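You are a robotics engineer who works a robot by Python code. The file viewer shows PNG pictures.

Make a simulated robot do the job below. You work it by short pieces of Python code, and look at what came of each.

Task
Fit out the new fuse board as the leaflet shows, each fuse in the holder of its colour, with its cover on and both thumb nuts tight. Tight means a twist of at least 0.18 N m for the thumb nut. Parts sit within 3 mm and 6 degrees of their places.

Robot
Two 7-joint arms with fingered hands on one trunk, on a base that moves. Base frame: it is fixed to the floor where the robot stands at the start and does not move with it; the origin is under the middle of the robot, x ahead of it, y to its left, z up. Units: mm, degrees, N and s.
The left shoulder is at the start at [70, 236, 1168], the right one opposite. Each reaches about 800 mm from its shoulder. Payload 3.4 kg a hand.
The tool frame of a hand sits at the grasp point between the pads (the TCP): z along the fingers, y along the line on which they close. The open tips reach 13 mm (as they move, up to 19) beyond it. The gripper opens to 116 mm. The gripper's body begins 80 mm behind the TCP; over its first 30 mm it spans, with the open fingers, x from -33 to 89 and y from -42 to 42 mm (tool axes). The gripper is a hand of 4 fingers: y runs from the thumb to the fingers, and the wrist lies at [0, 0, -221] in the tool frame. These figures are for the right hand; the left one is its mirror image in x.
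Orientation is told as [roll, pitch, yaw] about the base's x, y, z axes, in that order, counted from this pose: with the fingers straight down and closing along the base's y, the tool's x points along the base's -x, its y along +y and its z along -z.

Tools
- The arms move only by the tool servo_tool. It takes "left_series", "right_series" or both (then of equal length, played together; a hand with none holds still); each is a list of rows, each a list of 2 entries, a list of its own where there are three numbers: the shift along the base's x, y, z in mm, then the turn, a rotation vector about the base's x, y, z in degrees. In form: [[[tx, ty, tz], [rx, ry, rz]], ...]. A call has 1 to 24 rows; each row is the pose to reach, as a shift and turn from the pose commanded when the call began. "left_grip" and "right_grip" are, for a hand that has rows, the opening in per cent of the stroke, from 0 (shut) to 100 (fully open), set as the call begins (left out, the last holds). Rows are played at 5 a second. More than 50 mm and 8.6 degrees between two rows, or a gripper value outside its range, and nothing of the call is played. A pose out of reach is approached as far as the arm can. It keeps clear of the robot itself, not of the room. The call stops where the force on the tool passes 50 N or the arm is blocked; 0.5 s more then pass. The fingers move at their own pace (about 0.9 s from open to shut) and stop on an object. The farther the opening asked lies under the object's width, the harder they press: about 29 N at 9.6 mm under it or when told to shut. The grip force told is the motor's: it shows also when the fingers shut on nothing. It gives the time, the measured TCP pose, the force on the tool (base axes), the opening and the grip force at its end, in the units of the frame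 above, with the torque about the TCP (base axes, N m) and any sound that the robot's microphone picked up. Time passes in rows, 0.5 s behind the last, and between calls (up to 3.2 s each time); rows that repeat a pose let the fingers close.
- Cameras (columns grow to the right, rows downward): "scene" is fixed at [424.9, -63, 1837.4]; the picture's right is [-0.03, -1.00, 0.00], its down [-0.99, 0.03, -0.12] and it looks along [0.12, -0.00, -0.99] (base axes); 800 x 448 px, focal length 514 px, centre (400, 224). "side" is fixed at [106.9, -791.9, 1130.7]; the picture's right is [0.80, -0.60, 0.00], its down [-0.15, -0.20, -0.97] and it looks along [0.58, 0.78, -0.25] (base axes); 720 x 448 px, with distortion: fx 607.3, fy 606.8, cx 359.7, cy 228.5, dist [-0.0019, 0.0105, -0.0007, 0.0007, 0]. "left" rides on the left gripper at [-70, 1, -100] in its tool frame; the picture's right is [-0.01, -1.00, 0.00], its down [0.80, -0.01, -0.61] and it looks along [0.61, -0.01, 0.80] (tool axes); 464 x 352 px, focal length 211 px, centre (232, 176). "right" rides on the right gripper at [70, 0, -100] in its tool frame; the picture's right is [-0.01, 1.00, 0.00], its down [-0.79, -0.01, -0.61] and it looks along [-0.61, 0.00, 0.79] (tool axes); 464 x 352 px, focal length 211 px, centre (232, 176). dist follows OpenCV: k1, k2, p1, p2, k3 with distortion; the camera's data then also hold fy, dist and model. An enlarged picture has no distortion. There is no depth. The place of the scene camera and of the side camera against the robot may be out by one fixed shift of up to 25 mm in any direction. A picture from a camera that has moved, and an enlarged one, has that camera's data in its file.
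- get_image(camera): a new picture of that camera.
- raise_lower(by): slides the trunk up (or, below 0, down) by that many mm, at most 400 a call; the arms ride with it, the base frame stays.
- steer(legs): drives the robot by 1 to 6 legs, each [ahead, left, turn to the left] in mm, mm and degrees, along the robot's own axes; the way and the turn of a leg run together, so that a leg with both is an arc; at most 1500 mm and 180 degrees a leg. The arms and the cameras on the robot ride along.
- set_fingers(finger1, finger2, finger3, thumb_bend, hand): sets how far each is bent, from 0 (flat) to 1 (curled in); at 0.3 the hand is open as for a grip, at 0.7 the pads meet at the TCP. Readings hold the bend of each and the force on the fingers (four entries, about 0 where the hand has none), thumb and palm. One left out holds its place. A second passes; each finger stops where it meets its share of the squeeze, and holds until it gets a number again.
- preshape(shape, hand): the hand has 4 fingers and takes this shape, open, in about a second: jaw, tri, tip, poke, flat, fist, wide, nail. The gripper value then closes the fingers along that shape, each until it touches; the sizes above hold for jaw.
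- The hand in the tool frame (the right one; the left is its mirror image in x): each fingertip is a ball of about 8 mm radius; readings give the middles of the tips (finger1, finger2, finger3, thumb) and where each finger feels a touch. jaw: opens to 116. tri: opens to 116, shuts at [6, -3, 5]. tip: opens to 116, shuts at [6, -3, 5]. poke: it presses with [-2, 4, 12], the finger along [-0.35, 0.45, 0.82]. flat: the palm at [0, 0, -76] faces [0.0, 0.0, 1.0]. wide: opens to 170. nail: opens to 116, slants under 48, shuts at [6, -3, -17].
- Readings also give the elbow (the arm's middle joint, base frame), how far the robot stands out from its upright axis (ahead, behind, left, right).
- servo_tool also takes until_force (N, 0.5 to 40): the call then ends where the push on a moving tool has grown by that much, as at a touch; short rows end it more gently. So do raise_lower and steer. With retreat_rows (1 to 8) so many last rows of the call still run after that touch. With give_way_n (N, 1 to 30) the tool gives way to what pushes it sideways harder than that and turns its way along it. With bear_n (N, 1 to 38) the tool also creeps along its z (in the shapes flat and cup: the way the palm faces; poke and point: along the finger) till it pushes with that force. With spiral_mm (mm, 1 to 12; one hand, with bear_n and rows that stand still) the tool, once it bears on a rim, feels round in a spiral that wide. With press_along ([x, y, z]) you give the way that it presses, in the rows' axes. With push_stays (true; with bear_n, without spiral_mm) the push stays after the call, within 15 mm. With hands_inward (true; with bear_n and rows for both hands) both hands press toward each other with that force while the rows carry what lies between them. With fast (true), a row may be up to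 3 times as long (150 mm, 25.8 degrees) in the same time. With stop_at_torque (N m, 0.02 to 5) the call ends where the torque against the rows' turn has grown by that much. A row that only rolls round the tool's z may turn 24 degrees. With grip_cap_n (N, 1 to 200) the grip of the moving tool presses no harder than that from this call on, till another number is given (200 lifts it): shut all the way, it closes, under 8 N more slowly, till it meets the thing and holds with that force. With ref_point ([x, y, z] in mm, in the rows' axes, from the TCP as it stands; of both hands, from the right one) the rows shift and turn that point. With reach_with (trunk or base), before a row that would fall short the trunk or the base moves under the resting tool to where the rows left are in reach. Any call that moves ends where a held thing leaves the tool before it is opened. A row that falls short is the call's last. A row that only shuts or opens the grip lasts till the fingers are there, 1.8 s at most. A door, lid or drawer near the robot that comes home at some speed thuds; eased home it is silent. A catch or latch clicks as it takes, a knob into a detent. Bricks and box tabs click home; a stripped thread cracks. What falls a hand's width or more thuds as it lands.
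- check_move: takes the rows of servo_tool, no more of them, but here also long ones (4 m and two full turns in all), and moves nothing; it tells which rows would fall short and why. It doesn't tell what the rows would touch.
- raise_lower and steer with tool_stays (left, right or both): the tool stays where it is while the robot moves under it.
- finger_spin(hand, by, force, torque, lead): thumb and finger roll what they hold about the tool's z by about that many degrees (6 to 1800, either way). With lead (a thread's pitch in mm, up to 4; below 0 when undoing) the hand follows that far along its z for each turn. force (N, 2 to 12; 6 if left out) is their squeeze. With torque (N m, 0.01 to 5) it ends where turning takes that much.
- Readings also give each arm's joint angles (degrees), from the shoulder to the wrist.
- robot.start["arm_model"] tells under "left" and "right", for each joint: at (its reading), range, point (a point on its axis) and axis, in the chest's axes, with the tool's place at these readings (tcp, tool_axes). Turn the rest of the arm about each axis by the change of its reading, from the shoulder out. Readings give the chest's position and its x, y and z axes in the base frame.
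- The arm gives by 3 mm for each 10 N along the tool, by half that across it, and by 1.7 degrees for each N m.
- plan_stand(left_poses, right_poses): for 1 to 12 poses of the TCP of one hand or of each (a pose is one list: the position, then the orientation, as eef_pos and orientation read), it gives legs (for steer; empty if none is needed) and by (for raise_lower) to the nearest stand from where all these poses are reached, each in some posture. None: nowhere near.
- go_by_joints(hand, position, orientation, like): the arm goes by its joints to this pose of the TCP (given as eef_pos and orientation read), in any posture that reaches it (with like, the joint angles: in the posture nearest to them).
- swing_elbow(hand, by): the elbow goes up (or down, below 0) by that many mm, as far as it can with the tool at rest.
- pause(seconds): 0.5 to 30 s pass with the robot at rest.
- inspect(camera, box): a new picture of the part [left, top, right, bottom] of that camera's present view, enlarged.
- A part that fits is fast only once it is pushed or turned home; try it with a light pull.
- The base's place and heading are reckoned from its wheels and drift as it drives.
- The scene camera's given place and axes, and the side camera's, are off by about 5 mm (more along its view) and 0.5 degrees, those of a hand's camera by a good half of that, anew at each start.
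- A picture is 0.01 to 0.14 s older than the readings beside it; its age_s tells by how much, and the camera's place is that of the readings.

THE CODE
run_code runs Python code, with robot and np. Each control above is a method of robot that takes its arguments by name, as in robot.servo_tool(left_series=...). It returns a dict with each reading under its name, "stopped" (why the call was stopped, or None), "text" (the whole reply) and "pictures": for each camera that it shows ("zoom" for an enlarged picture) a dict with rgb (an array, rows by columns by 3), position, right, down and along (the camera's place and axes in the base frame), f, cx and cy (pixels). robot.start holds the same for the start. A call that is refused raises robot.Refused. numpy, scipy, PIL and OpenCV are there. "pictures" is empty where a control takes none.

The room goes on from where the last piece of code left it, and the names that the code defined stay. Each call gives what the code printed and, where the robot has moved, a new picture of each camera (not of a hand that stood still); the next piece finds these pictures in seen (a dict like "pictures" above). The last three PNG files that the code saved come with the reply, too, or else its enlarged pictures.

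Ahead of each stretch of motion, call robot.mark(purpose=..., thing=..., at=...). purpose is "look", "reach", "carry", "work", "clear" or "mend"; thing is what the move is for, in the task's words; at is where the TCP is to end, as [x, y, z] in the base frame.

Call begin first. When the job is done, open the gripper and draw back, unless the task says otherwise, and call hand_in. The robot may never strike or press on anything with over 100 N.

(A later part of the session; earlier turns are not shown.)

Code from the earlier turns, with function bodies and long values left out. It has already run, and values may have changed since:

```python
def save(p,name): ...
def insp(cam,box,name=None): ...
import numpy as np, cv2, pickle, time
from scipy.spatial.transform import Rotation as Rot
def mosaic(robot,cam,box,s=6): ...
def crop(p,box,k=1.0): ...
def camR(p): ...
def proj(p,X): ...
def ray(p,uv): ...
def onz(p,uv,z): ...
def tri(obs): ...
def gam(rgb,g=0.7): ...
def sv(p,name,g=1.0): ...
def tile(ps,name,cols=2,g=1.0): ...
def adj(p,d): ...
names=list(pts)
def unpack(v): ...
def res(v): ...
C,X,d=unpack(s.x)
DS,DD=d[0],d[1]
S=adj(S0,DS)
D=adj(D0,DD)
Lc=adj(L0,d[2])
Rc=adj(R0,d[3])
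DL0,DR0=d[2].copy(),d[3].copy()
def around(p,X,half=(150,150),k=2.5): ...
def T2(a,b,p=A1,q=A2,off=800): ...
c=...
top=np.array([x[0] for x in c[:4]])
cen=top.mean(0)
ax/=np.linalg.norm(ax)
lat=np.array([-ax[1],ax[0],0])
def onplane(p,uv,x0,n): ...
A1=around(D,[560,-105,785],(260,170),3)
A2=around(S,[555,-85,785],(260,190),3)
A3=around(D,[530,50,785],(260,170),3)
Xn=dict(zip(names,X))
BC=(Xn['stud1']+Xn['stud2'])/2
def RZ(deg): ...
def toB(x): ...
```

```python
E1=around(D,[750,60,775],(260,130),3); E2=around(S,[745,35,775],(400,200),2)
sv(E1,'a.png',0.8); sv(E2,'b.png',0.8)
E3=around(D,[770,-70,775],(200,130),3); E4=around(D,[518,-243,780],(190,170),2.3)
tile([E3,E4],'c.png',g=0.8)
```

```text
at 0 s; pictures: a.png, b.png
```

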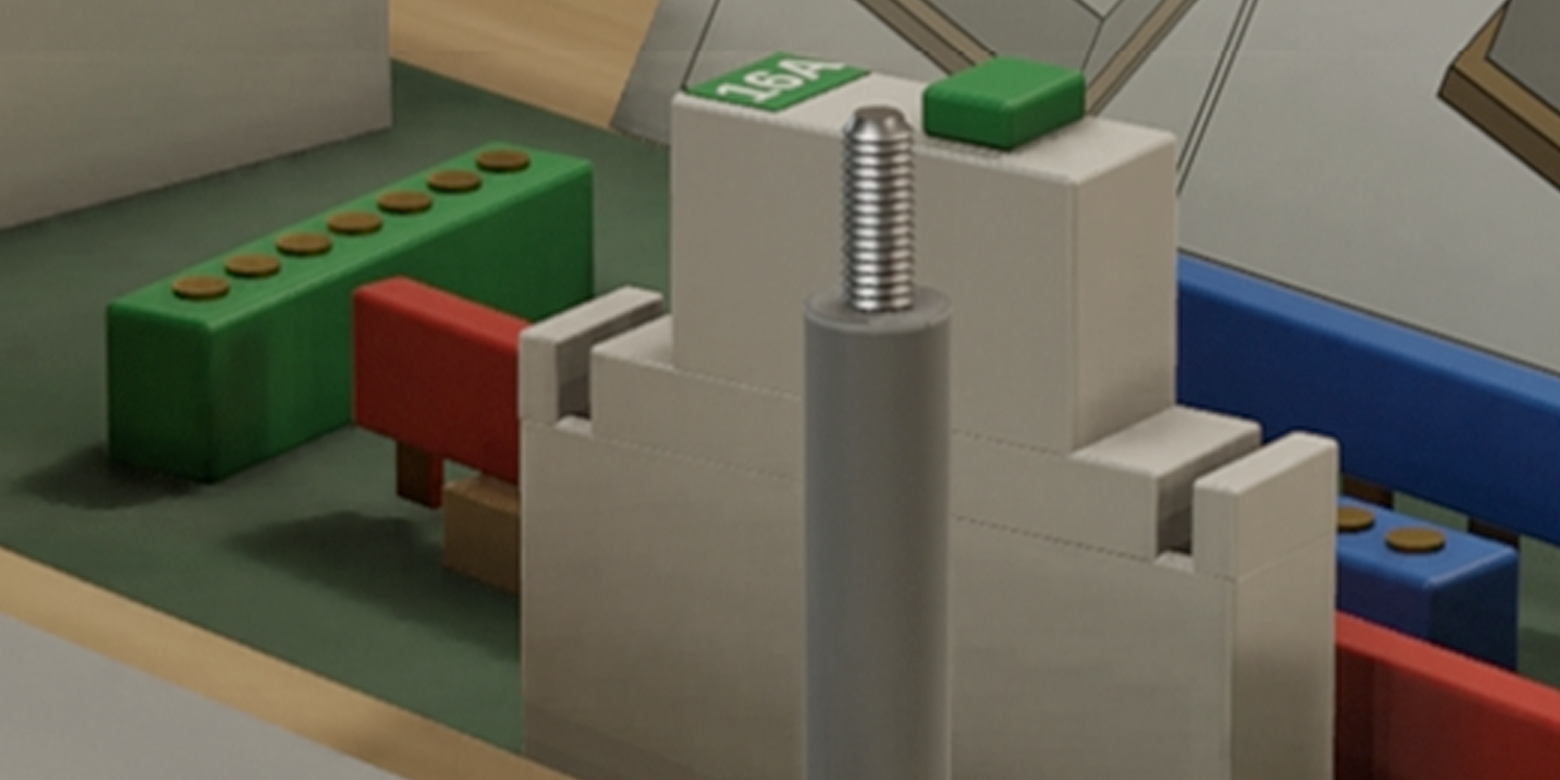

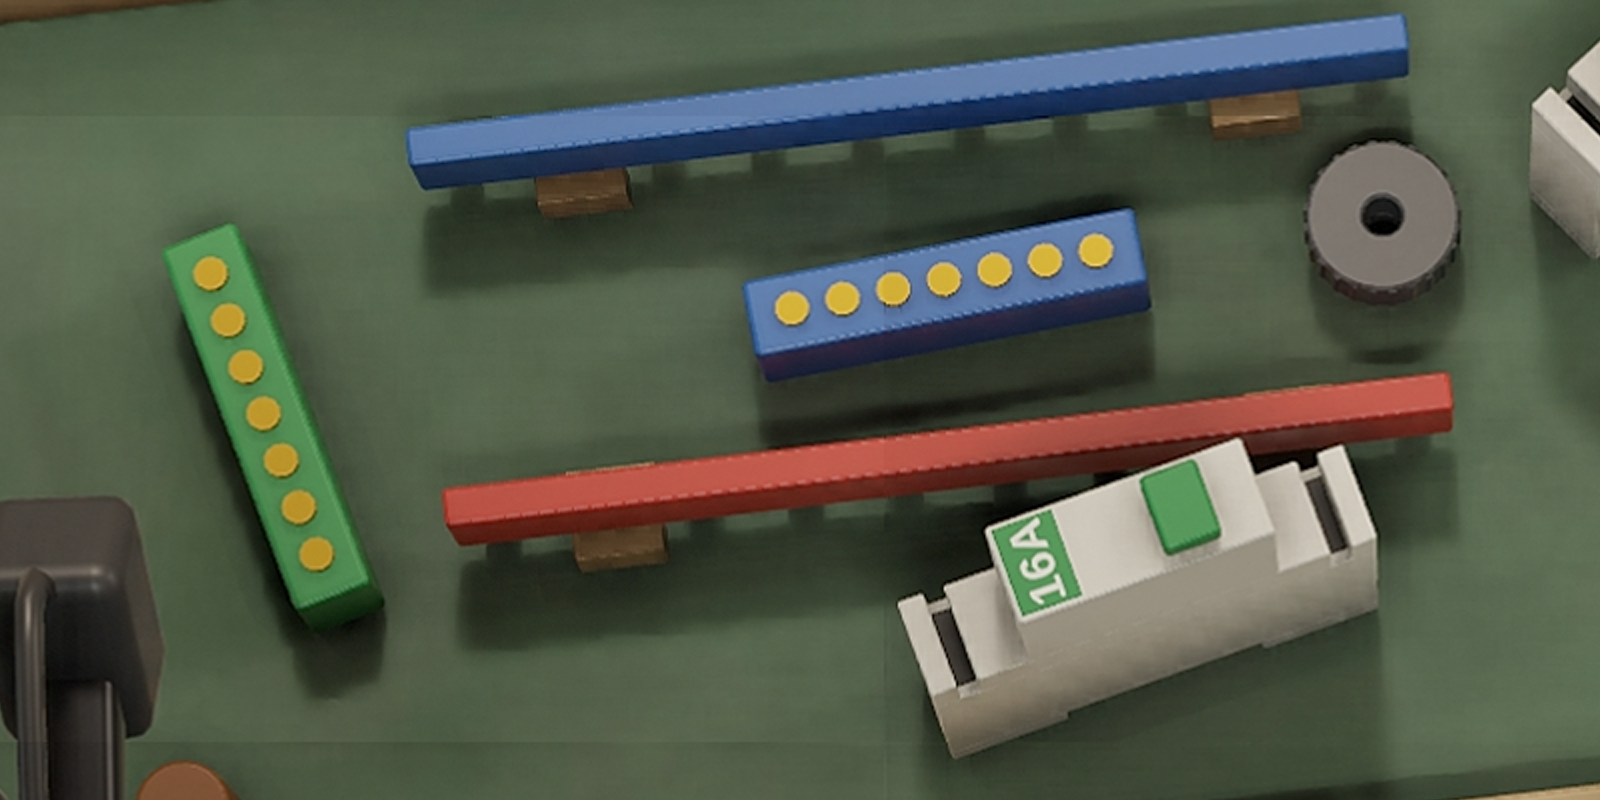

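```python
tile([E3,E4],'d.png',g=0.8)
for n,a,b in [('g NL',(107,308),(299,610)),('g NR',(211,326),(373,580)),('g FR',(594,160),(234,223)),('g FL',(497,142),(163,252)),('g dot0',(202,287),(316,553)),('g dot6',(503,159),(211,273)),('g bottom NR',(213,483),(386,605)),
 ('b dot',(1416,540),(1096,250)),('b NR',(1431,588),(1146,279)),('b FR',(1519,549),(1133,207)),('red NL',(353,293),(448,525)),('red FL',(398,276),(443,489)),('red NL bot',(354,430),(458,546)),('rest',(444,490),(576,555))]:
    x,e=tri([(E1,a),(E2,b)]); print(n,x,np.round(e,2))
```

```text
g NL [709.85 123.42 775.24] [0.18 0.18]
g NR [714.48 110.47 775.78] [0.38 0.38]
g FR [779.75 134.15 775.93] [0.14 0.14]
g FL [775.22 146.55 775.71] [0.16 0.16]
g dot0 [719.58 120.16 776.52] [0.21 0.21]
g dot6 [770.51 138.1  776.77] [0.18 0.18]
g bottom NR [714.58 111.01 758.49] [0.19 0.19]
b dot [769.93 -17.21 776.35] [0.17 0.17]
b NR [764.81 -25.76 774.9 ] [0.23 0.23]
b FR [777.63 -23.8  775.7 ] [0.29 0.29]
red NL [722.5   96.34 781.43] [0.25 0.25]
red FL [728.75  97.11 781.9 ] [0.34 0.34]
red NL bot [722.77  96.92 766.42] [0.19 0.19]
rest [720.26  76.39 766.08] [0.57 0.57]
at 0 s; pictures: none, as the robot has not moved
```

```python
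sv(E3,'a.png',0.8); sv(E4,'b.png',0.8)
E5=around(Rc,[790,-60,775],(120,100),4); sv(E5,'c.png',0.8)
import os; print(os.getcwd(),os.listdir('.'))
```

```text
/workdir/runs/start0 ['now.json', '.link', '.new', 'a.png', '.mark', 'c.png', 'start.pkl', '.shown', 'd.png', 'printed.txt', 'pics', 'lib1.py', 'b.png']
at 0 s; pictures: a.png, b.png, c.png
```

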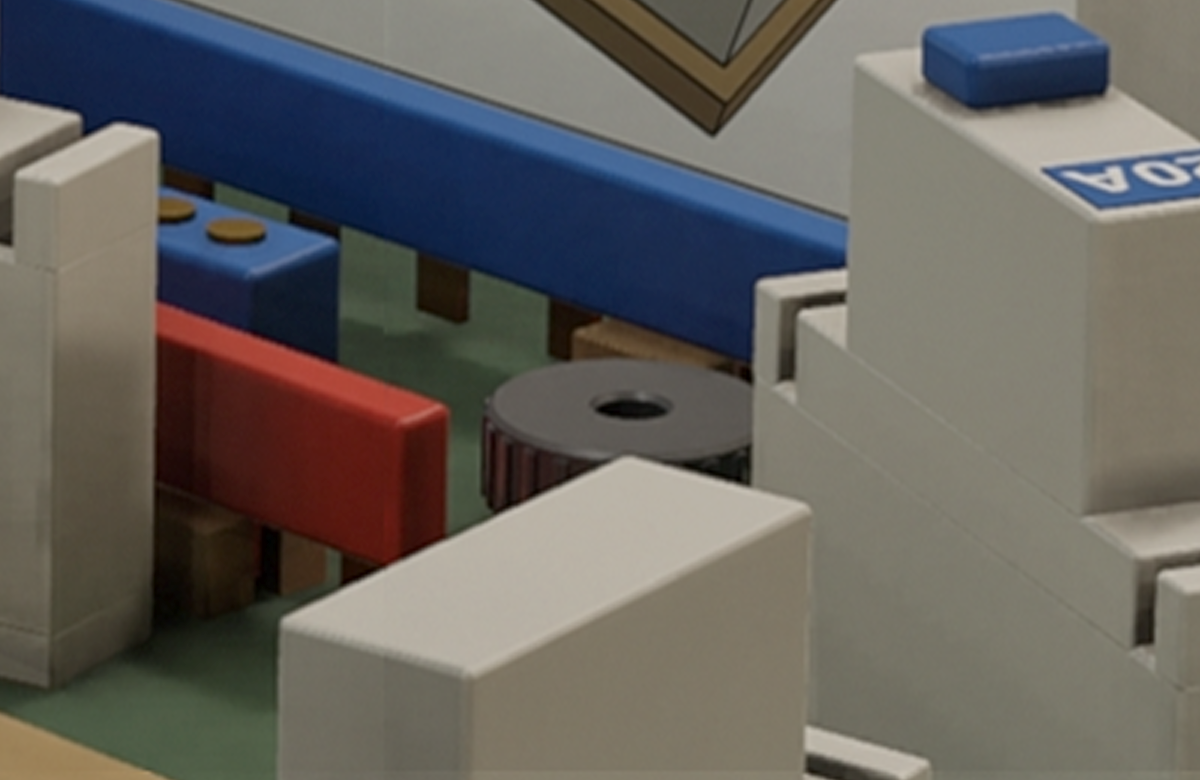

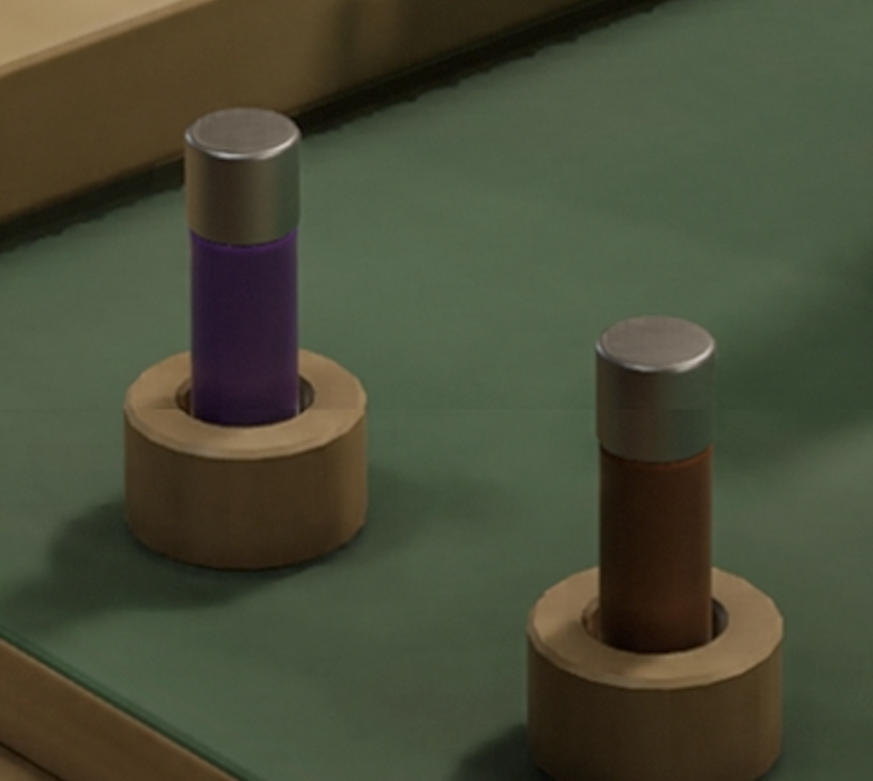

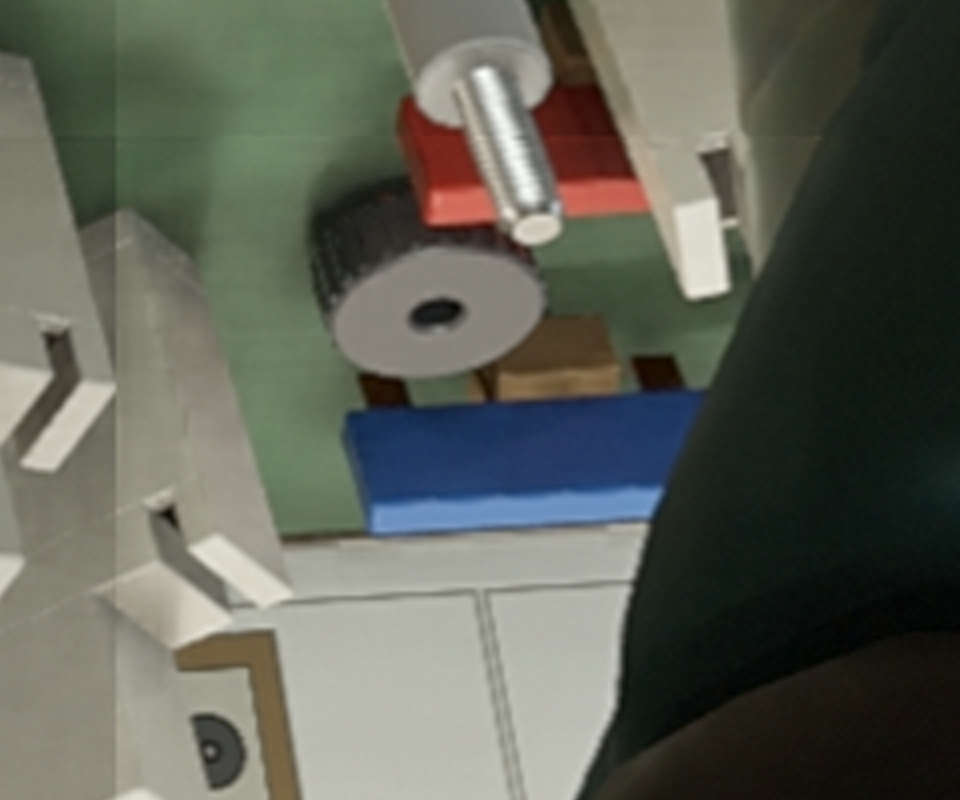

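```python
lib2 = r'''
from scipy.ndimage import map_coordinates, gaussian_filter
def RZ(deg): return Rot.from_euler('z',deg,degrees=True).as_matrix()
def RV(v): return Rot.from_rotvec(np.radians(np.asarray(v,float))).as_matrix()
def rv(R): return np.degrees(Rot.from_matrix(R).as_rotvec())
def TT(R=np.eye(3),t=(0,0,0)):
    T=np.eye(4); T[:3,:3]=R; T[:3,3]=t; return T
def PZ(x,y,z,yaw): return TT(RZ(yaw),(x,y,z))
def ap(T,X): return np.asarray(X,float)@T[:3,:3].T+T[:3,3]
inv=np.linalg.inv
def desc(T): return np.r_[T[:3,3],Rot.from_matrix(T[:3,:3]).as_euler('xyz',degrees=True)]
def adj(p,d):
    q=dict(p); R=RV(d[3:6])@camR(p)
    q['position']=p['position']+d[:3]; q['right'],q['down'],q['along']=R.T; return q
def around(p,X,half=(150,150),k=2.5):
    u,v=proj(p,X)[0]; return crop(p,[int(u-half[0]),int(v-half[1]),int(u+half[0]),int(v+half[1])],k)
def boxedges(lo,hi):
    E=[]
    for a in range(3):
        b,c=(a+1)%3,(a+2)%3
        for i in (lo[b],hi[b]):
            for j in (lo[c],hi[c]):
                p=np.zeros(3); p[b]=i; p[c]=j; q=p.copy(); p[a]=lo[a]; q[a]=hi[a]; E.append((p,q))
    return E
class Model:
    def __init__(s,boxes=(),edges=None,cyls=()):
        s.boxes=[(np.array(a,float),np.array(b,float)) for a,b in boxes]
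        s.edges=edges if edges is not None else [e for a,b in s.boxes for e in boxedges(a,b)]
        s.cyls=list(cyls)  # (x,y,r,z0,z1)
    def samples(s,eye,step):
        P=[];D=[]
        for a,b in s.edges:
            a=np.array(a,float); b=np.array(b,float); L=np.linalg.norm(b-a); n=max(1,int((L-1.5)/step))
            t=(0.75+(np.arange(n)+.5)/n*(L-1.5))/L
            P.append(a+np.outer(t,b-a)); D.append(np.tile((b-a)/L,(n,1)))
        for x,y,r,z0,z1 in s.cyls:
            n=max(12,int(2*np.pi*r/step*1.5)); an=np.arange(n)*2*np.pi/n
            for z in ({z0,z1}):
                P.append(np.c_[x+r*np.cos(an),y+r*np.sin(an),np.full(n,z)]); D.append(np.c_[-np.sin(an),np.cos(an),np.zeros(n)])
            dd=np.hypot(eye[0]-x,eye[1]-y)
            if z1>z0 and dd>r*1.2:
                a0=np.arctan2(eye[1]-y,eye[0]-x); da=np.arccos(r/dd); n=max(2,int((z1-z0)/step*1.5)); zz=z0+(np.arange(n)+.5)/n*(z1-z0)
                for a in (a0+da,a0-da):
                    P.append(np.c_[np.full(n,x+r*np.cos(a)),np.full(n,y+r*np.sin(a)),zz]); D.append(np.tile([0,0,1.],(n,1)))
        return np.vstack(P),np.vstack(D)
    def hides(s,eye,P,m=0.15):
        d=eye-P; h=np.zeros(len(P),bool); d=np.where(np.abs(d)<1e-9,1e-9,d)
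        for lo,hi in s.boxes:
            t1=(lo+m-P)/d; t2=(hi-m-P)/d
            tn=np.minimum(t1,t2).max(1); tf=np.maximum(t1,t2).min(1)
            h|=(tf>np.maximum(tn,0))&(tn<1)
        for x,y,r,z0,z1 in s.cyls:
            if z1<=z0: continue
            o=P[:,:2]-[x,y]; a=(d[:,:2]**2).sum(1); b=(o*d[:,:2]).sum(1); c=(o**2).sum(1)-(r-m)**2; ds=b*b-a*c
            sq=np.sqrt(np.maximum(ds,0)); t1=(z0+m-P[:,2])/d[:,2]; t2=(z1-m-P[:,2])/d[:,2]
            tn=np.maximum((-b-sq)/a,np.minimum(t1,t2)); tf=np.minimum((-b+sq)/a,np.maximum(t1,t2))
            h|=(ds>0)&(tf>np.maximum(tn,0))&(tn<1)
        return h
def modmodel(w):
    prof=[(-40,0),(-18.5,0),(-18.5,5),(18.5,5),(18.5,0),(40,0),(40,48.6),(35.6,48.6),(35.6,40.3),(31.8,40.3),(31.8,48.6),(22.5,48.6),(22.5,74.7),(-22.5,74.7),(-22.5,48.6),(-31.8,48.6),(-31.8,40.3),(-35.6,40.3),(-35.6,48.6),(-40,48.6)]
    h=w/2;E=[]
    for i,(x,z) in enumerate(prof):
        x2,z2=prof[(i+1)%len(prof)]
        if abs(z-40.3)>.1: E.append(((x,-h,z),(x,h,z)))
        for y in (-h,h): E.append(((x,y,z),(x2,y,z2)))
    B=[((-40,-h,0),(-18.5,h,5.5)),((18.5,-h,0),(40,h,5.5)),((-40,-h,5),(40,h,40.3)),((-40,-h,40),(-35.6,h,48.6)),((35.6,-h,40),(40,h,48.6)),((-31.8,-h,40),(31.8,h,48.6)),((-22.5,-h,48),(22.5,h,74.7))]
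    return Model(B,E)
M1=modmodel(17.5); M2=modmodel(35.5)
MBLK=Model([((-35,-7,0),(35,7,18))],cyls=[(9*i,0,3,18.6,18.6) for i in range(-3,4)])
MBAR=Model([((-89,-3.5,8),(89,3.5,24))])
def boardmodel():
    B=[((-95,-140,-22.5),(95,140,-4)),((-76,-122,-4),(76,122,0)),((-17.5,-90.3,0),(17.5,90.3,7.5)),((-20,90.3,0),(20,96.3,15.5)),((-20,-96.3,0),(20,-90.3,15.5))]
    E=[e for a,b in B for e in boxedges(a,b)]
    for yc in (50,-50):
        for sg in (1,-1):
            o=[(-69.7,12),(-69.7,37.6),(-50.3,37.6),(-50.3,12),(-52.3,12),(-52.3,35.6),(-67.7,35.6),(-67.7,12)]
            for i in range(8):
                a,b=o[i],o[(i+1)%8]
                for z in (0,5): E.append(((a[0],yc+sg*a[1],z),(b[0],yc+sg*b[1],z)))
            for xa,xb,ya,yb in ((-69.7,-67.7,12,37.6),(-52.3,-50.3,12,37.6),(-69.7,-50.3,35.6,37.6)):
                y0,y1=sorted((yc+sg*ya,yc+sg*yb)); B.append(((xa,y0,0),(xb,y1,5)))
    return Model(B,E,cyls=[(-52,108,6,0,72.5),(52,-108,6,0,72.5),(-52,108,2.9,72.5,88),(52,-108,2.9,72.5,88)])
MBRD=boardmodel()
def vis(p,M,T,occ=(),step=2.0):
    eye=ap(inv(T),p['position']); P,Dv=M.samples(eye,step)
    ok=~M.hides(eye,P); W=ap(T,P)
    for M_,T_ in occ:
        Ti=inv(T_); ok&=~M_.hides(ap(Ti,p['position']),ap(Ti,W))
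    ok&=((W-p['position'])@p['along'])>10
    uv=proj(p,W); H,Wd=p['rgb'].shape[:2]
    ok&=(uv[:,0]>4)&(uv[:,0]<Wd-4)&(uv[:,1]>4)&(uv[:,1]<H-4)
    if p.get('mask') is not None:
        ok&=~p['mask'][np.clip(uv[:,1].astype(int),0,H-1),np.clip(uv[:,0].astype(int),0,Wd-1)]
    return P[ok],Dv[ok]
def prep(p):
    if p.get('_src') is not p['rgb']:
        g=np.asarray(p['rgb']).astype('float32')/255
        p['_g']=cv2.GaussianBlur(g**0.7*255,(0,0),0.8); p['_src']=p['rgb']
    return p['_g']
def search(p,W,Dw,rmm,thr=2.0):
    g=prep(p); uv=proj(p,W); t=proj(p,W+0.2*Dw)-uv; tl=np.linalg.norm(t,axis=1); t/=np.maximum(tl,1e-9)[:,None]; n=np.c_[-t[:,1],t[:,0]]
    sc=p['f']/((W-p['position'])@p['along'])
    R=np.maximum(rmm*sc,1.5); K=int(np.ceil(R.max()*2))+3; s=np.arange(-K,K+1)*0.5
    prof=0
    for a in (-2,-1,0,1,2):
        q=uv[:,None,:]+s[None,:,None]*n[:,None,:]+a*t[:,None,:]-0.5
        prof=prof+cv2.remap(g,q[...,0].astype('float32'),q[...,1].astype('float32'),cv2.INTER_LINEAR,borderMode=cv2.BORDER_REPLICATE)/5
    gr=np.zeros(prof.shape[:2]); gr[:,1:-1]=np.linalg.norm(prof[:,2:]-prof[:,:-2],axis=2)/np.sqrt(3)
    pk=np.zeros_like(gr,bool); pk[:,2:-2]=(gr[:,2:-2]>=gr[:,1:-3])&(gr[:,2:-2]>gr[:,3:-1])
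    sc_=np.where(pk&(np.abs(s)[None]<=R[:,None]),np.minimum(gr,15+0.1*gr)*np.exp(-0.5*(s[None]/(0.7*R[:,None]))**2),0)
    i=np.clip(sc_.argmax(1),1,len(s)-2); k=np.arange(len(W)); a,b,c=gr[k,i-1],gr[k,i],gr[k,i+1]
    off=s[i]+0.5*np.clip(0.5*(a-c)/np.minimum(a-2*b+c,-1e-6),-1,1)
    ok=(sc_.max(1)>0)&(b>thr)&(tl/(0.2*sc)>0.25)
    return uv+off[:,None]*n,n,sc,ok,np.minimum(b/8,1)
def solve(fn,v0,sig,radii=(3,2,1.2,0.8,0.6),step=2.0,mean=None,thr=2.0):
    """fn(v)-> list of (pic,model,T,occ[,weight]); residuals in mm"""
    v=np.array(v0,float); mean=v.copy() if mean is None else np.array(mean,float); sig=np.array(sig,float)
    for r in radii:
        data=[]
        for it in fn(v):
            p,M,T,occ=it[:4]; P,Dv=vis(p,M,T,occ,step)
            if len(P)<2: data.append(None); continue
            q,n,sc,ok,w=search(p,ap(T,P),Dv@T[:3,:3].T,r,thr)
            data.append((P[ok],q[ok],n[ok],sc[ok],w[ok]*(it[4] if len(it)>4 else 1),len(P)))
        def raw(x): return [((proj(it[0],ap(it[2],d[0]))-d[1])*d[2]).sum(1)/d[3] if d is not None and len(d[0]) else np.zeros(0) for it,d in zip(fn(x),data)]
        w0=np.concatenate([d[4] if d is not None else np.zeros(0) for d in data])
        for k in range(4):
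            e=np.concatenate(raw(v))
            if k==0:
                J=np.array([(np.concatenate(raw(v+np.eye(len(v))[i]*0.01))-e)/0.01 for i in range(len(v))]).T
            w=w0/(1+(e/(0.35*r))**2)/0.6**2
            H=J.T@(J*w[:,None])+np.diag(1/sig**2); v=v-np.linalg.solve(H,J.T@(w*e)+(v-mean)/sig**2)
    info=[(0,0,0) if d is None else (int((np.abs(e)<0.4).sum()),d[5],round(float(np.median(np.abs(e))) if len(e) else 0,2)) for e,d in zip(raw(v),data)]
    return v,np.sqrt(np.diag(inv(H))),info
def pert(T,v,c=(0,0,0)):
    cw=ap(T,c); R=RV(v[3:6]); return TT(R,cw-R@cw+v[:3])@T
def fit(pics,M,T,occ=(),sig=(3,3,3,1e-3,1e-3,3),c=(0,0,0),**k):
    for p in pics: prep(p)
    v,sd,info=solve(lambda v:[(p,M,pert(T,v,c),occ) for p in pics],np.zeros(6),sig,**k)
    return pert(T,v,c),sd,info
def draw(p,items,occ=(),col=(255,0,255),step=1.0,rad=1):
    im=np.ascontiguousarray(np.asarray(p['rgb']).copy())
    for i,(M,T) in enumerate(items):
        P,_=vis(p,M,T,list(occ)+[x for j,x in enumerate(items) if j!=i],step)
        if len(P):
            for u,v in proj(p,ap(T,P)): cv2.circle(im,(int((u-.5)*16),int((v-.5)*16)),int(rad*16*0.7),col,-1,cv2.LINE_AA,4)
    q=dict(p); q['rgb']=im; return q
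'''
open('lib2.py','w').write(lib2); exec(lib2)
Sd=crop(S,[0,0,2460,1380],0.6)
ZM=758.0; ZT=ZM+74.7
def modinit(a,b):  # a: toggle end of nose top, b: label end
    a=onz(Sd,a,ZT); b=onz(Sd,b,ZT); c=(a+b)/2; return PZ(c[0],c[1],ZM,np.degrees(np.arctan2(*(b-a)[1::-1])))
OB={}
OB['main']=[M2,modinit((1193,113),(1254,71))]
OB['orange']=[M1,modinit((898,154),(952,102))]
OB['blue1']=[M1,modinit((951,235),(1028,254))]
OB['green']=[M1,modinit((775,298),(703,323))]
OB['red']=[M1,modinit((1362,461),(1401,531))]
OB['hP']=[M1,modinit((1201,320),(1260,378))]
OB['hB']=[M1,modinit((1349,288),(1400,351))]
OB['blank']=[M1,PZ(635.15,-215.08,ZM,13.74)]
OB['gblk']=[MBLK,PZ(745,129,ZM,19.4)]
a=onz(E2,(792,307),776.6); b=onz(E2,(1096,250),776.6); c=(a+b)/2
OB['bblk']=[MBLK,PZ(c[0],c[1],ZM,np.degrees(np.arctan2(*(a-b)[1::-1])))]
for n,(a,b) in dict(rbar=((445,507),(1451,390)),bbar=((408,148),(1407,33))).items():
    a=onz(E2,a,781.8); b=onz(E2,b,781.8); c=(a+b)/2; print(n,np.linalg.norm(a-b))
    OB[n]=[MBAR,PZ(c[0],c[1],ZM,np.degrees(np.arctan2(*(a-b)[1::-1])))]
OB['board']=[MBRD,PZ(*BC,5.0)]
def others(n): return [tuple(v) for k,v in OB.items() if k!=n]
for n in OB:
    T,sd,info=fit([S,D],OB[n][0],OB[n][1],others(n),radii=(2,1.2,.8,.6))
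    print(n,desc(OB[n][1])[[0,1,2,5]],desc(T)[[0,1,2,5]],sd[[0,1,2,5]],info); OB[n][1]=T
sv(draw(crop(S,[700,0,2460,1300],1),others('')),'a.png',0.8)
sv(draw(crop(D,[300,200,2800,1400],.75),others('')),'b.png',0.8)
```

```text
rbar 176.06442602414253
bbar 176.16123159133758
main [ 821.06 -297.86  758.    -56.67] [ 819.14 -296.53  757.81  -57.86] [0.05 0.04 0.08 0.1 ] [(349, 373, 0.07), (357, 387, 0.15)]
orange [ 805.42 -130.24  758.    -46.97] [ 804.28 -129.39  757.93  -47.79] [0.07 0.05 0.1  0.13] [(274, 299, 0.1), (164, 178, 0.11)]
blue1 [ 737.36 -163.32  758.   -106.11] [ 737.74 -163.14  757.92 -107.03] [0.07 0.05 0.08 0.13] [(259, 268, 0.09), (220, 245, 0.14)]
green [704.27 -23.9  758.   107.84] [704.23 -24.22 758.14 108.05] [0.07 0.06 0.08 0.15] [(252, 310, 0.12), (245, 271, 0.16)]
red [ 589.99 -370.22  758.   -154.68] [ 590.36 -369.13  757.71 -152.81] [0.05 0.06 0.1  0.1 ] [(220, 270, 0.18), (247, 274, 0.12)]
hP [ 674.15 -293.04  758.   -137.77] [ 674.26 -293.    758.6  -137.23] [0.05 0.05 0.16 0.1 ] [(280, 284, 0.09), (144, 166, 0.08)]
hB [ 688.25 -373.19  758.   -144.86] [ 688.52 -373.04  757.78 -144.3 ] [0.05 0.04 0.11 0.09] [(271, 286, 0.11), (225, 276, 0.11)]
blank [ 635.15 -215.08  758.     13.74] [ 635.19 -215.11  757.93   13.58] [0.07 0.06 0.07 0.14] [(184, 303, 0.16), (232, 284, 0.13)]
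gblk [745.  129.  758.   19.4] [745.25 129.19 757.41  19.75] [0.08 0.07 0.08 0.15] [(222, 243, 0.15), (159, 218, 0.13)]
bblk [765.68   9.46 758.    99.16] [765.81   9.54 757.28  99.38] [0.08 0.08 0.14 0.19] [(199, 235, 0.12), (40, 55, 0.15)]
rbar [733.55   8.95 758.    95.02] [733.91  10.02 757.31  95.08] [0.07 0.19 0.11 0.06] [(188, 276, 0.23), (82, 111, 0.16)]
bbar [798.25  14.67 758.    95.  ] [798.78  15.82 757.55  95.21] [0.08 0.2  0.1  0.07] [(146, 284, 0.32), (98, 158, 0.16)]
board [567.58 -13.81 780.85   5.  ] [568.29 -13.51 780.96   5.01] [0.02 0.03 0.03 0.01] [(1706, 2341, 0.14), (1579, 2377, 0.22)]
at 0 s; pictures: a.png, b.png
```

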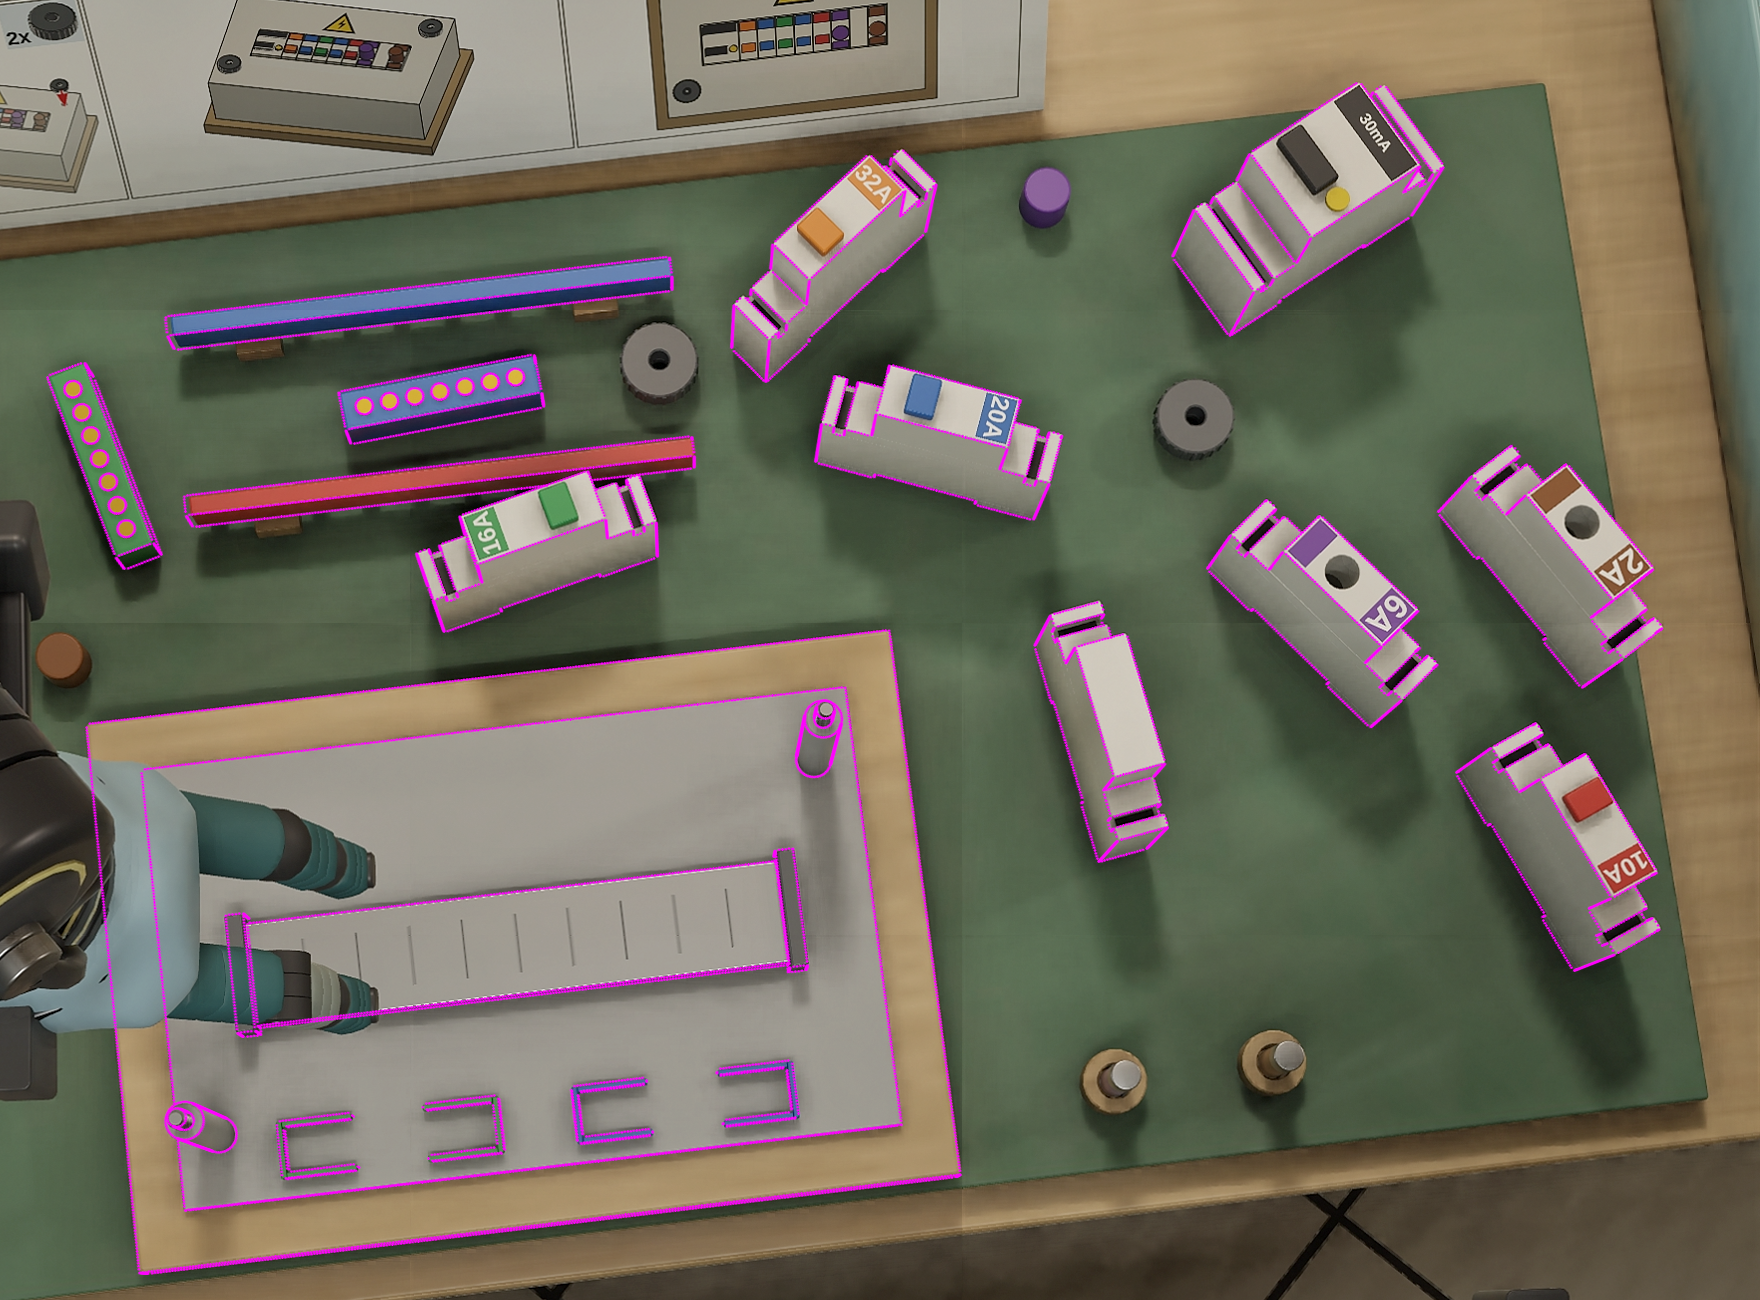

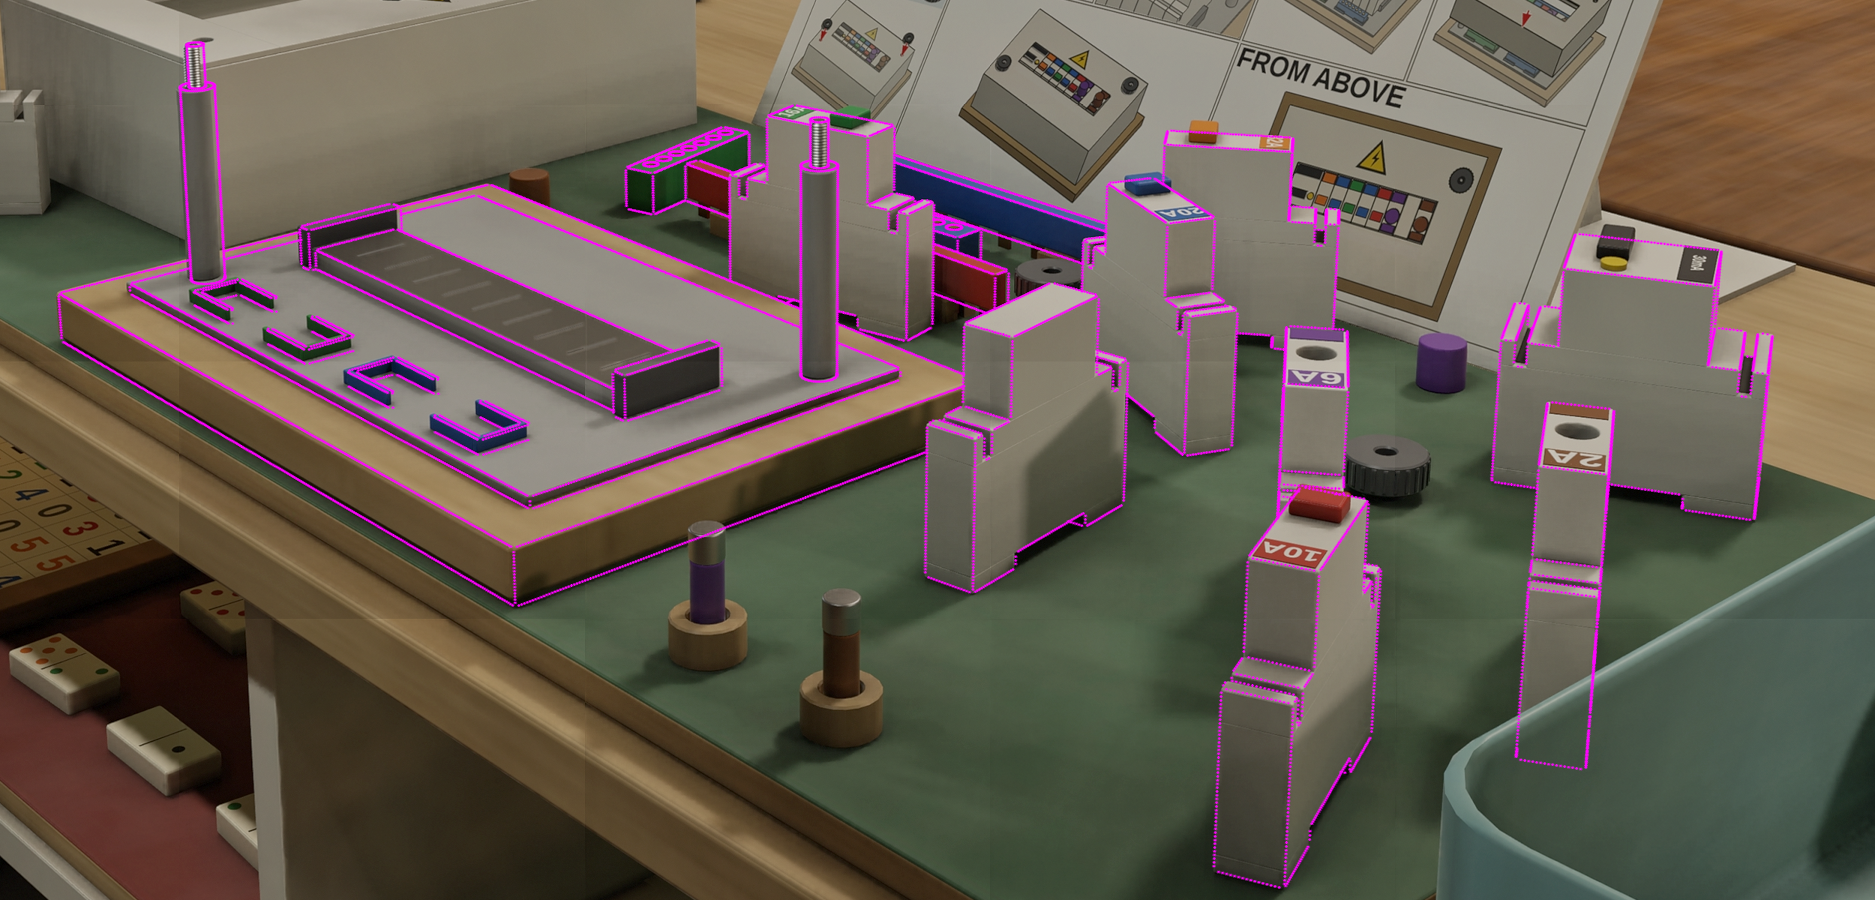

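```python
Dd=crop(D,[0,0,2880,1470],0.55)
for n,o in dict(win_far_l=[(Sd,(139,241))],win_far_r=[(Sd,(224,230))],cFL=[(Sd,(27,193))],cFR=[(Sd,(321,151))],h2=[(Sd,(84,219))],wNL=[(Lc,(234,260))],wNR=[(Lc,(396,239))],h1=[(Lc,(520,295))],cNR=[(Lc,(643,356))],cNL=[(Lc,(128,413))]).items():
    x=onz(o[0][0],o[0][1],835.6); Tc=PZ(664.7,271.5,758,-83.25); print(n,x,ap(inv(Tc),x))
print('blue2',tri([(Dd,(133,128)),(Lc,(357,535))]))
print('label end',onz(Lc,(314,580),ZT),onz(Lc,(343,483),ZT),onz(Lc,(380,503),ZT))
# base buttons
s0=adj(robot.start['pictures']['scene'],DS)
print('red btn',tri([(s0,(341.5,394.5)),(Lc,(898,586))]),'led',tri([(s0,(423,391.5)),(Lc,(1109,586))]))
print('base front',tri([(s0,(385,358)),(Lc,(1003,523))]))
for uv in [(0,328),(590,256),(785,235)]: print('table edge',onz(s0,uv,755))
for uv in [(269,110),(462,88)]: print('leaflet foot',onz(s0,uv,756))
d0=adj(robot.start['pictures']['side'],DD)
r0=adj(robot.start['pictures']['right'],DR0)
p=insp('scene',[290,330,470,430]); p2=adj(insp('side',[0,200,400,448]),DD); tile([p,p2],'a.png',g=0.7)
A=around(Lc,[490,290,800],(170,170),3); B=around(D,[490,290,800],(170,170),2.5); tile([A,B],'b.png',g=0.8)
```

```text
win_far_l [753.23 305.98 835.6 ] [-23.84  91.97  77.6 ]
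win_far_r [758.02 259.15 835.6 ] [23.23 91.22 77.6 ]
cFL [782.61 368.44 835.6 ] [-82.41 128.48  77.6 ]
cFR [801.63 205.77 835.6 ] [ 81.37 128.25  77.6 ]
h2 [766.73 336.58 835.6 ] [-52.64 108.97  77.6 ]
wNL [571.15 283.62 835.6 ] [-23.04 -91.48  77.6 ]
wNR [576.86 236.78 835.6 ] [ 24.16 -91.31  77.6 ]
h1 [563.13 206.81 835.6 ] [  52.3  -108.47   77.6 ]
cNR [546.92 175.09 835.6 ] [  81.89 -128.29   77.6 ]
cNL [528.23 336.89 835.6 ] [ -80.98 -127.84   77.6 ]
blue2 (array([488.5 , 281.46, 838.14]), [0.5927331150859181, 0.5927331150857539])
label end [468.73 307.09 832.7 ] [505.03 282.09 832.7 ] [498.15 272.64 832.7 ]
red btn (array([137.71, 119.31, 247.48]), [0.25096025044488013, 0.2509602504448465]) led (array([ 138.03, -123.37,  243.25]), [0.03925710906938971, 0.039257109069385815])
base front (array([239.67,  -2.93, 285.02]), [12.175917373261328, 12.175917373261267])
table edge [388.34 756.9  755.  ]
table edge [ 497.79 -462.53  755.  ]
table edge [ 528.92 -874.06  755.  ]
leaflet foot [834.45 206.35 756.  ]
leaflet foot [ 870.89 -212.87  756.  ]
at 0 s; pictures: a.png
```

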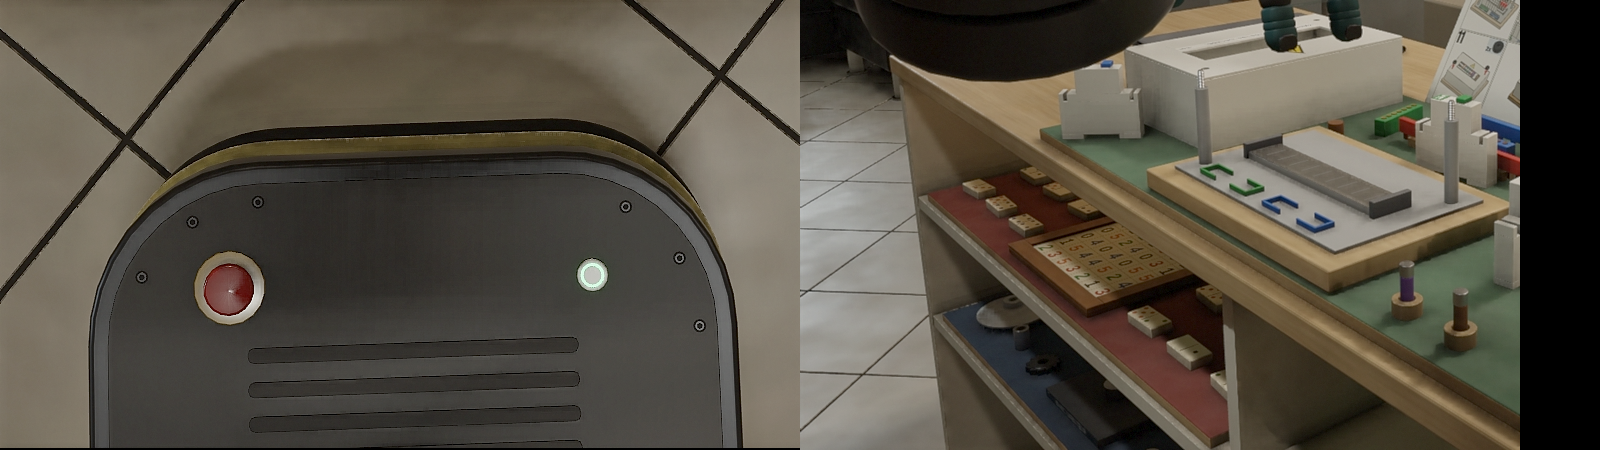

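```python
def covermodel(a=81.5,b=128.3,h=77.6,wx=23.5,wy=91.4,t=2.5):
    E=boxedges((-a,-b,0),(a,b,h))+[e for e in boxedges((-wx,-wy,h-t),(wx,wy,h)) if e[0][2]==e[1][2]]
    B=[((-a,-b,0),(-a+t,b,h)),((a-t,-b,0),(a,b,h)),((-a,-b,0),(a,-b+t,h)),((-a,b-t,0),(a,b,h)),((-a,-b,h-t),(-wx,b,h)),((wx,-b,h-t),(a,b,h)),((-a,-b,h-t),(a,-wy,h)),((-a,wy,h-t),(a,b,h))]
    return Model(B,E,cyls=[(-52,108,4,h,h),(52,-108,4,h,h)])
MCOV=covermodel()
OB['cover']=[MCOV,PZ(664.7,271.5,758,-83.25)]
OB['blue2']=[M1,PZ(482,286,758,143)]
MFUSE=Model(cyls=[(0,0,5.1,0,37.5)]); MCAP=Model(cyls=[(0,0,8,0,15)]); MNUT=Model(cyls=[(0,0,13,0,13),(0,0,3.3,13,13)])
for n,M in dict(fuseP=MFUSE,fuseB=MFUSE,capP=MCAP,capB=MCAP,nutR=MNUT,nutL=MNUT).items(): OB[n]=[M,PZ(Xn[n][0],Xn[n][1],758,0)]
for n in ['cover','blue2','fuseP','fuseB','capP','capB','nutR','nutL']:
    T,sd,info=fit([S,D,Lc] if n in('cover',) else [D,Lc] if n=='blue2' else [S,D],OB[n][0],OB[n][1],others(n),radii=(4,3,2,1.2,.8,.6) if n=='blue2' else (2,1.2,.8,.6),sig=(3,3,1,1e-3,1e-3,3 if n in('cover','blue2') else 1e-3),step=1.5)
    print(n,desc(OB[n][1])[[0,1,2,5]],desc(T)[[0,1,2,5]],sd[[0,1,2,5]],info); OB[n][1]=T
tile([draw(around(Lc,[490,290,800],(170,170),2.5),others('')),draw(around(D,[490,290,800],(170,170),2.5),others(''))],'a.png',g=0.8)
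tile([draw(around(c,ap(OB[n][1],[0,0,12]),(70,70),3),[tuple(OB[n])],others(n)) for c in (S,D) for n in ('fuseP','capP','nutR','capB')],'b.png',cols=4,g=0.8)
p=adj(p,DS)
for uv,z in [((430,121),30),((430,135),80),((430,157),240)]: print(onz(p,uv,z))
```

```text
cover [664.7  271.5  758.   -83.25] [664.68 271.27 758.46 -83.1 ] [0.04 0.04 0.03 0.02] [(621, 1481, 0.23), (895, 1335, 0.22), (414, 488, 0.2)]
blue2 [482. 286. 758. 143.] [481.21 288.03 758.77 146.64] [0.06 0.1  0.07 0.16] [(338, 405, 0.12), (151, 362, 0.23)]
fuseP [ 515.94 -216.04  758.      0.  ] [ 515.74 -216.07  757.8     0.  ] [0.13 0.16 0.17 0.  ] [(26, 124, 0.27), (90, 125, 0.16)]
fuseB [ 520.79 -271.13  758.      0.  ] [ 520.79 -271.15  757.69    0.  ] [0.13 0.15 0.17 0.  ] [(29, 125, 0.22), (67, 124, 0.18)]
capP [ 833.77 -207.2   758.      0.  ] [ 833.6  -207.36  758.49   -0.  ] [0.12 0.1  0.12 0.  ] [(67, 108, 0.2), (73, 108, 0.29)]
capB [675.72 143.92 758.     0.  ] [675.48 144.05 758.96   0.  ] [0.12 0.13 0.14 0.  ] [(75, 108, 0.28), (69, 76, 0.1)]
nutR [ 750.05 -255.91  758.      0.  ] [ 750.24 -256.18  757.69   -0.  ] [0.08 0.07 0.12 0.  ] [(144, 171, 0.14), (108, 164, 0.21)]
nutL [776.63 -67.34 758.     0.  ] [776.45 -67.78 758.47  -0.  ] [0.1  0.07 0.12 0.  ] [(150, 171, 0.09), (72, 100, 0.22)]
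[215.63 -11.87  30.  ]
[211.68 -13.07  80.  ]
[218.07 -17.46 240.  ]
at 0 s; pictures: a.png, b.png
```

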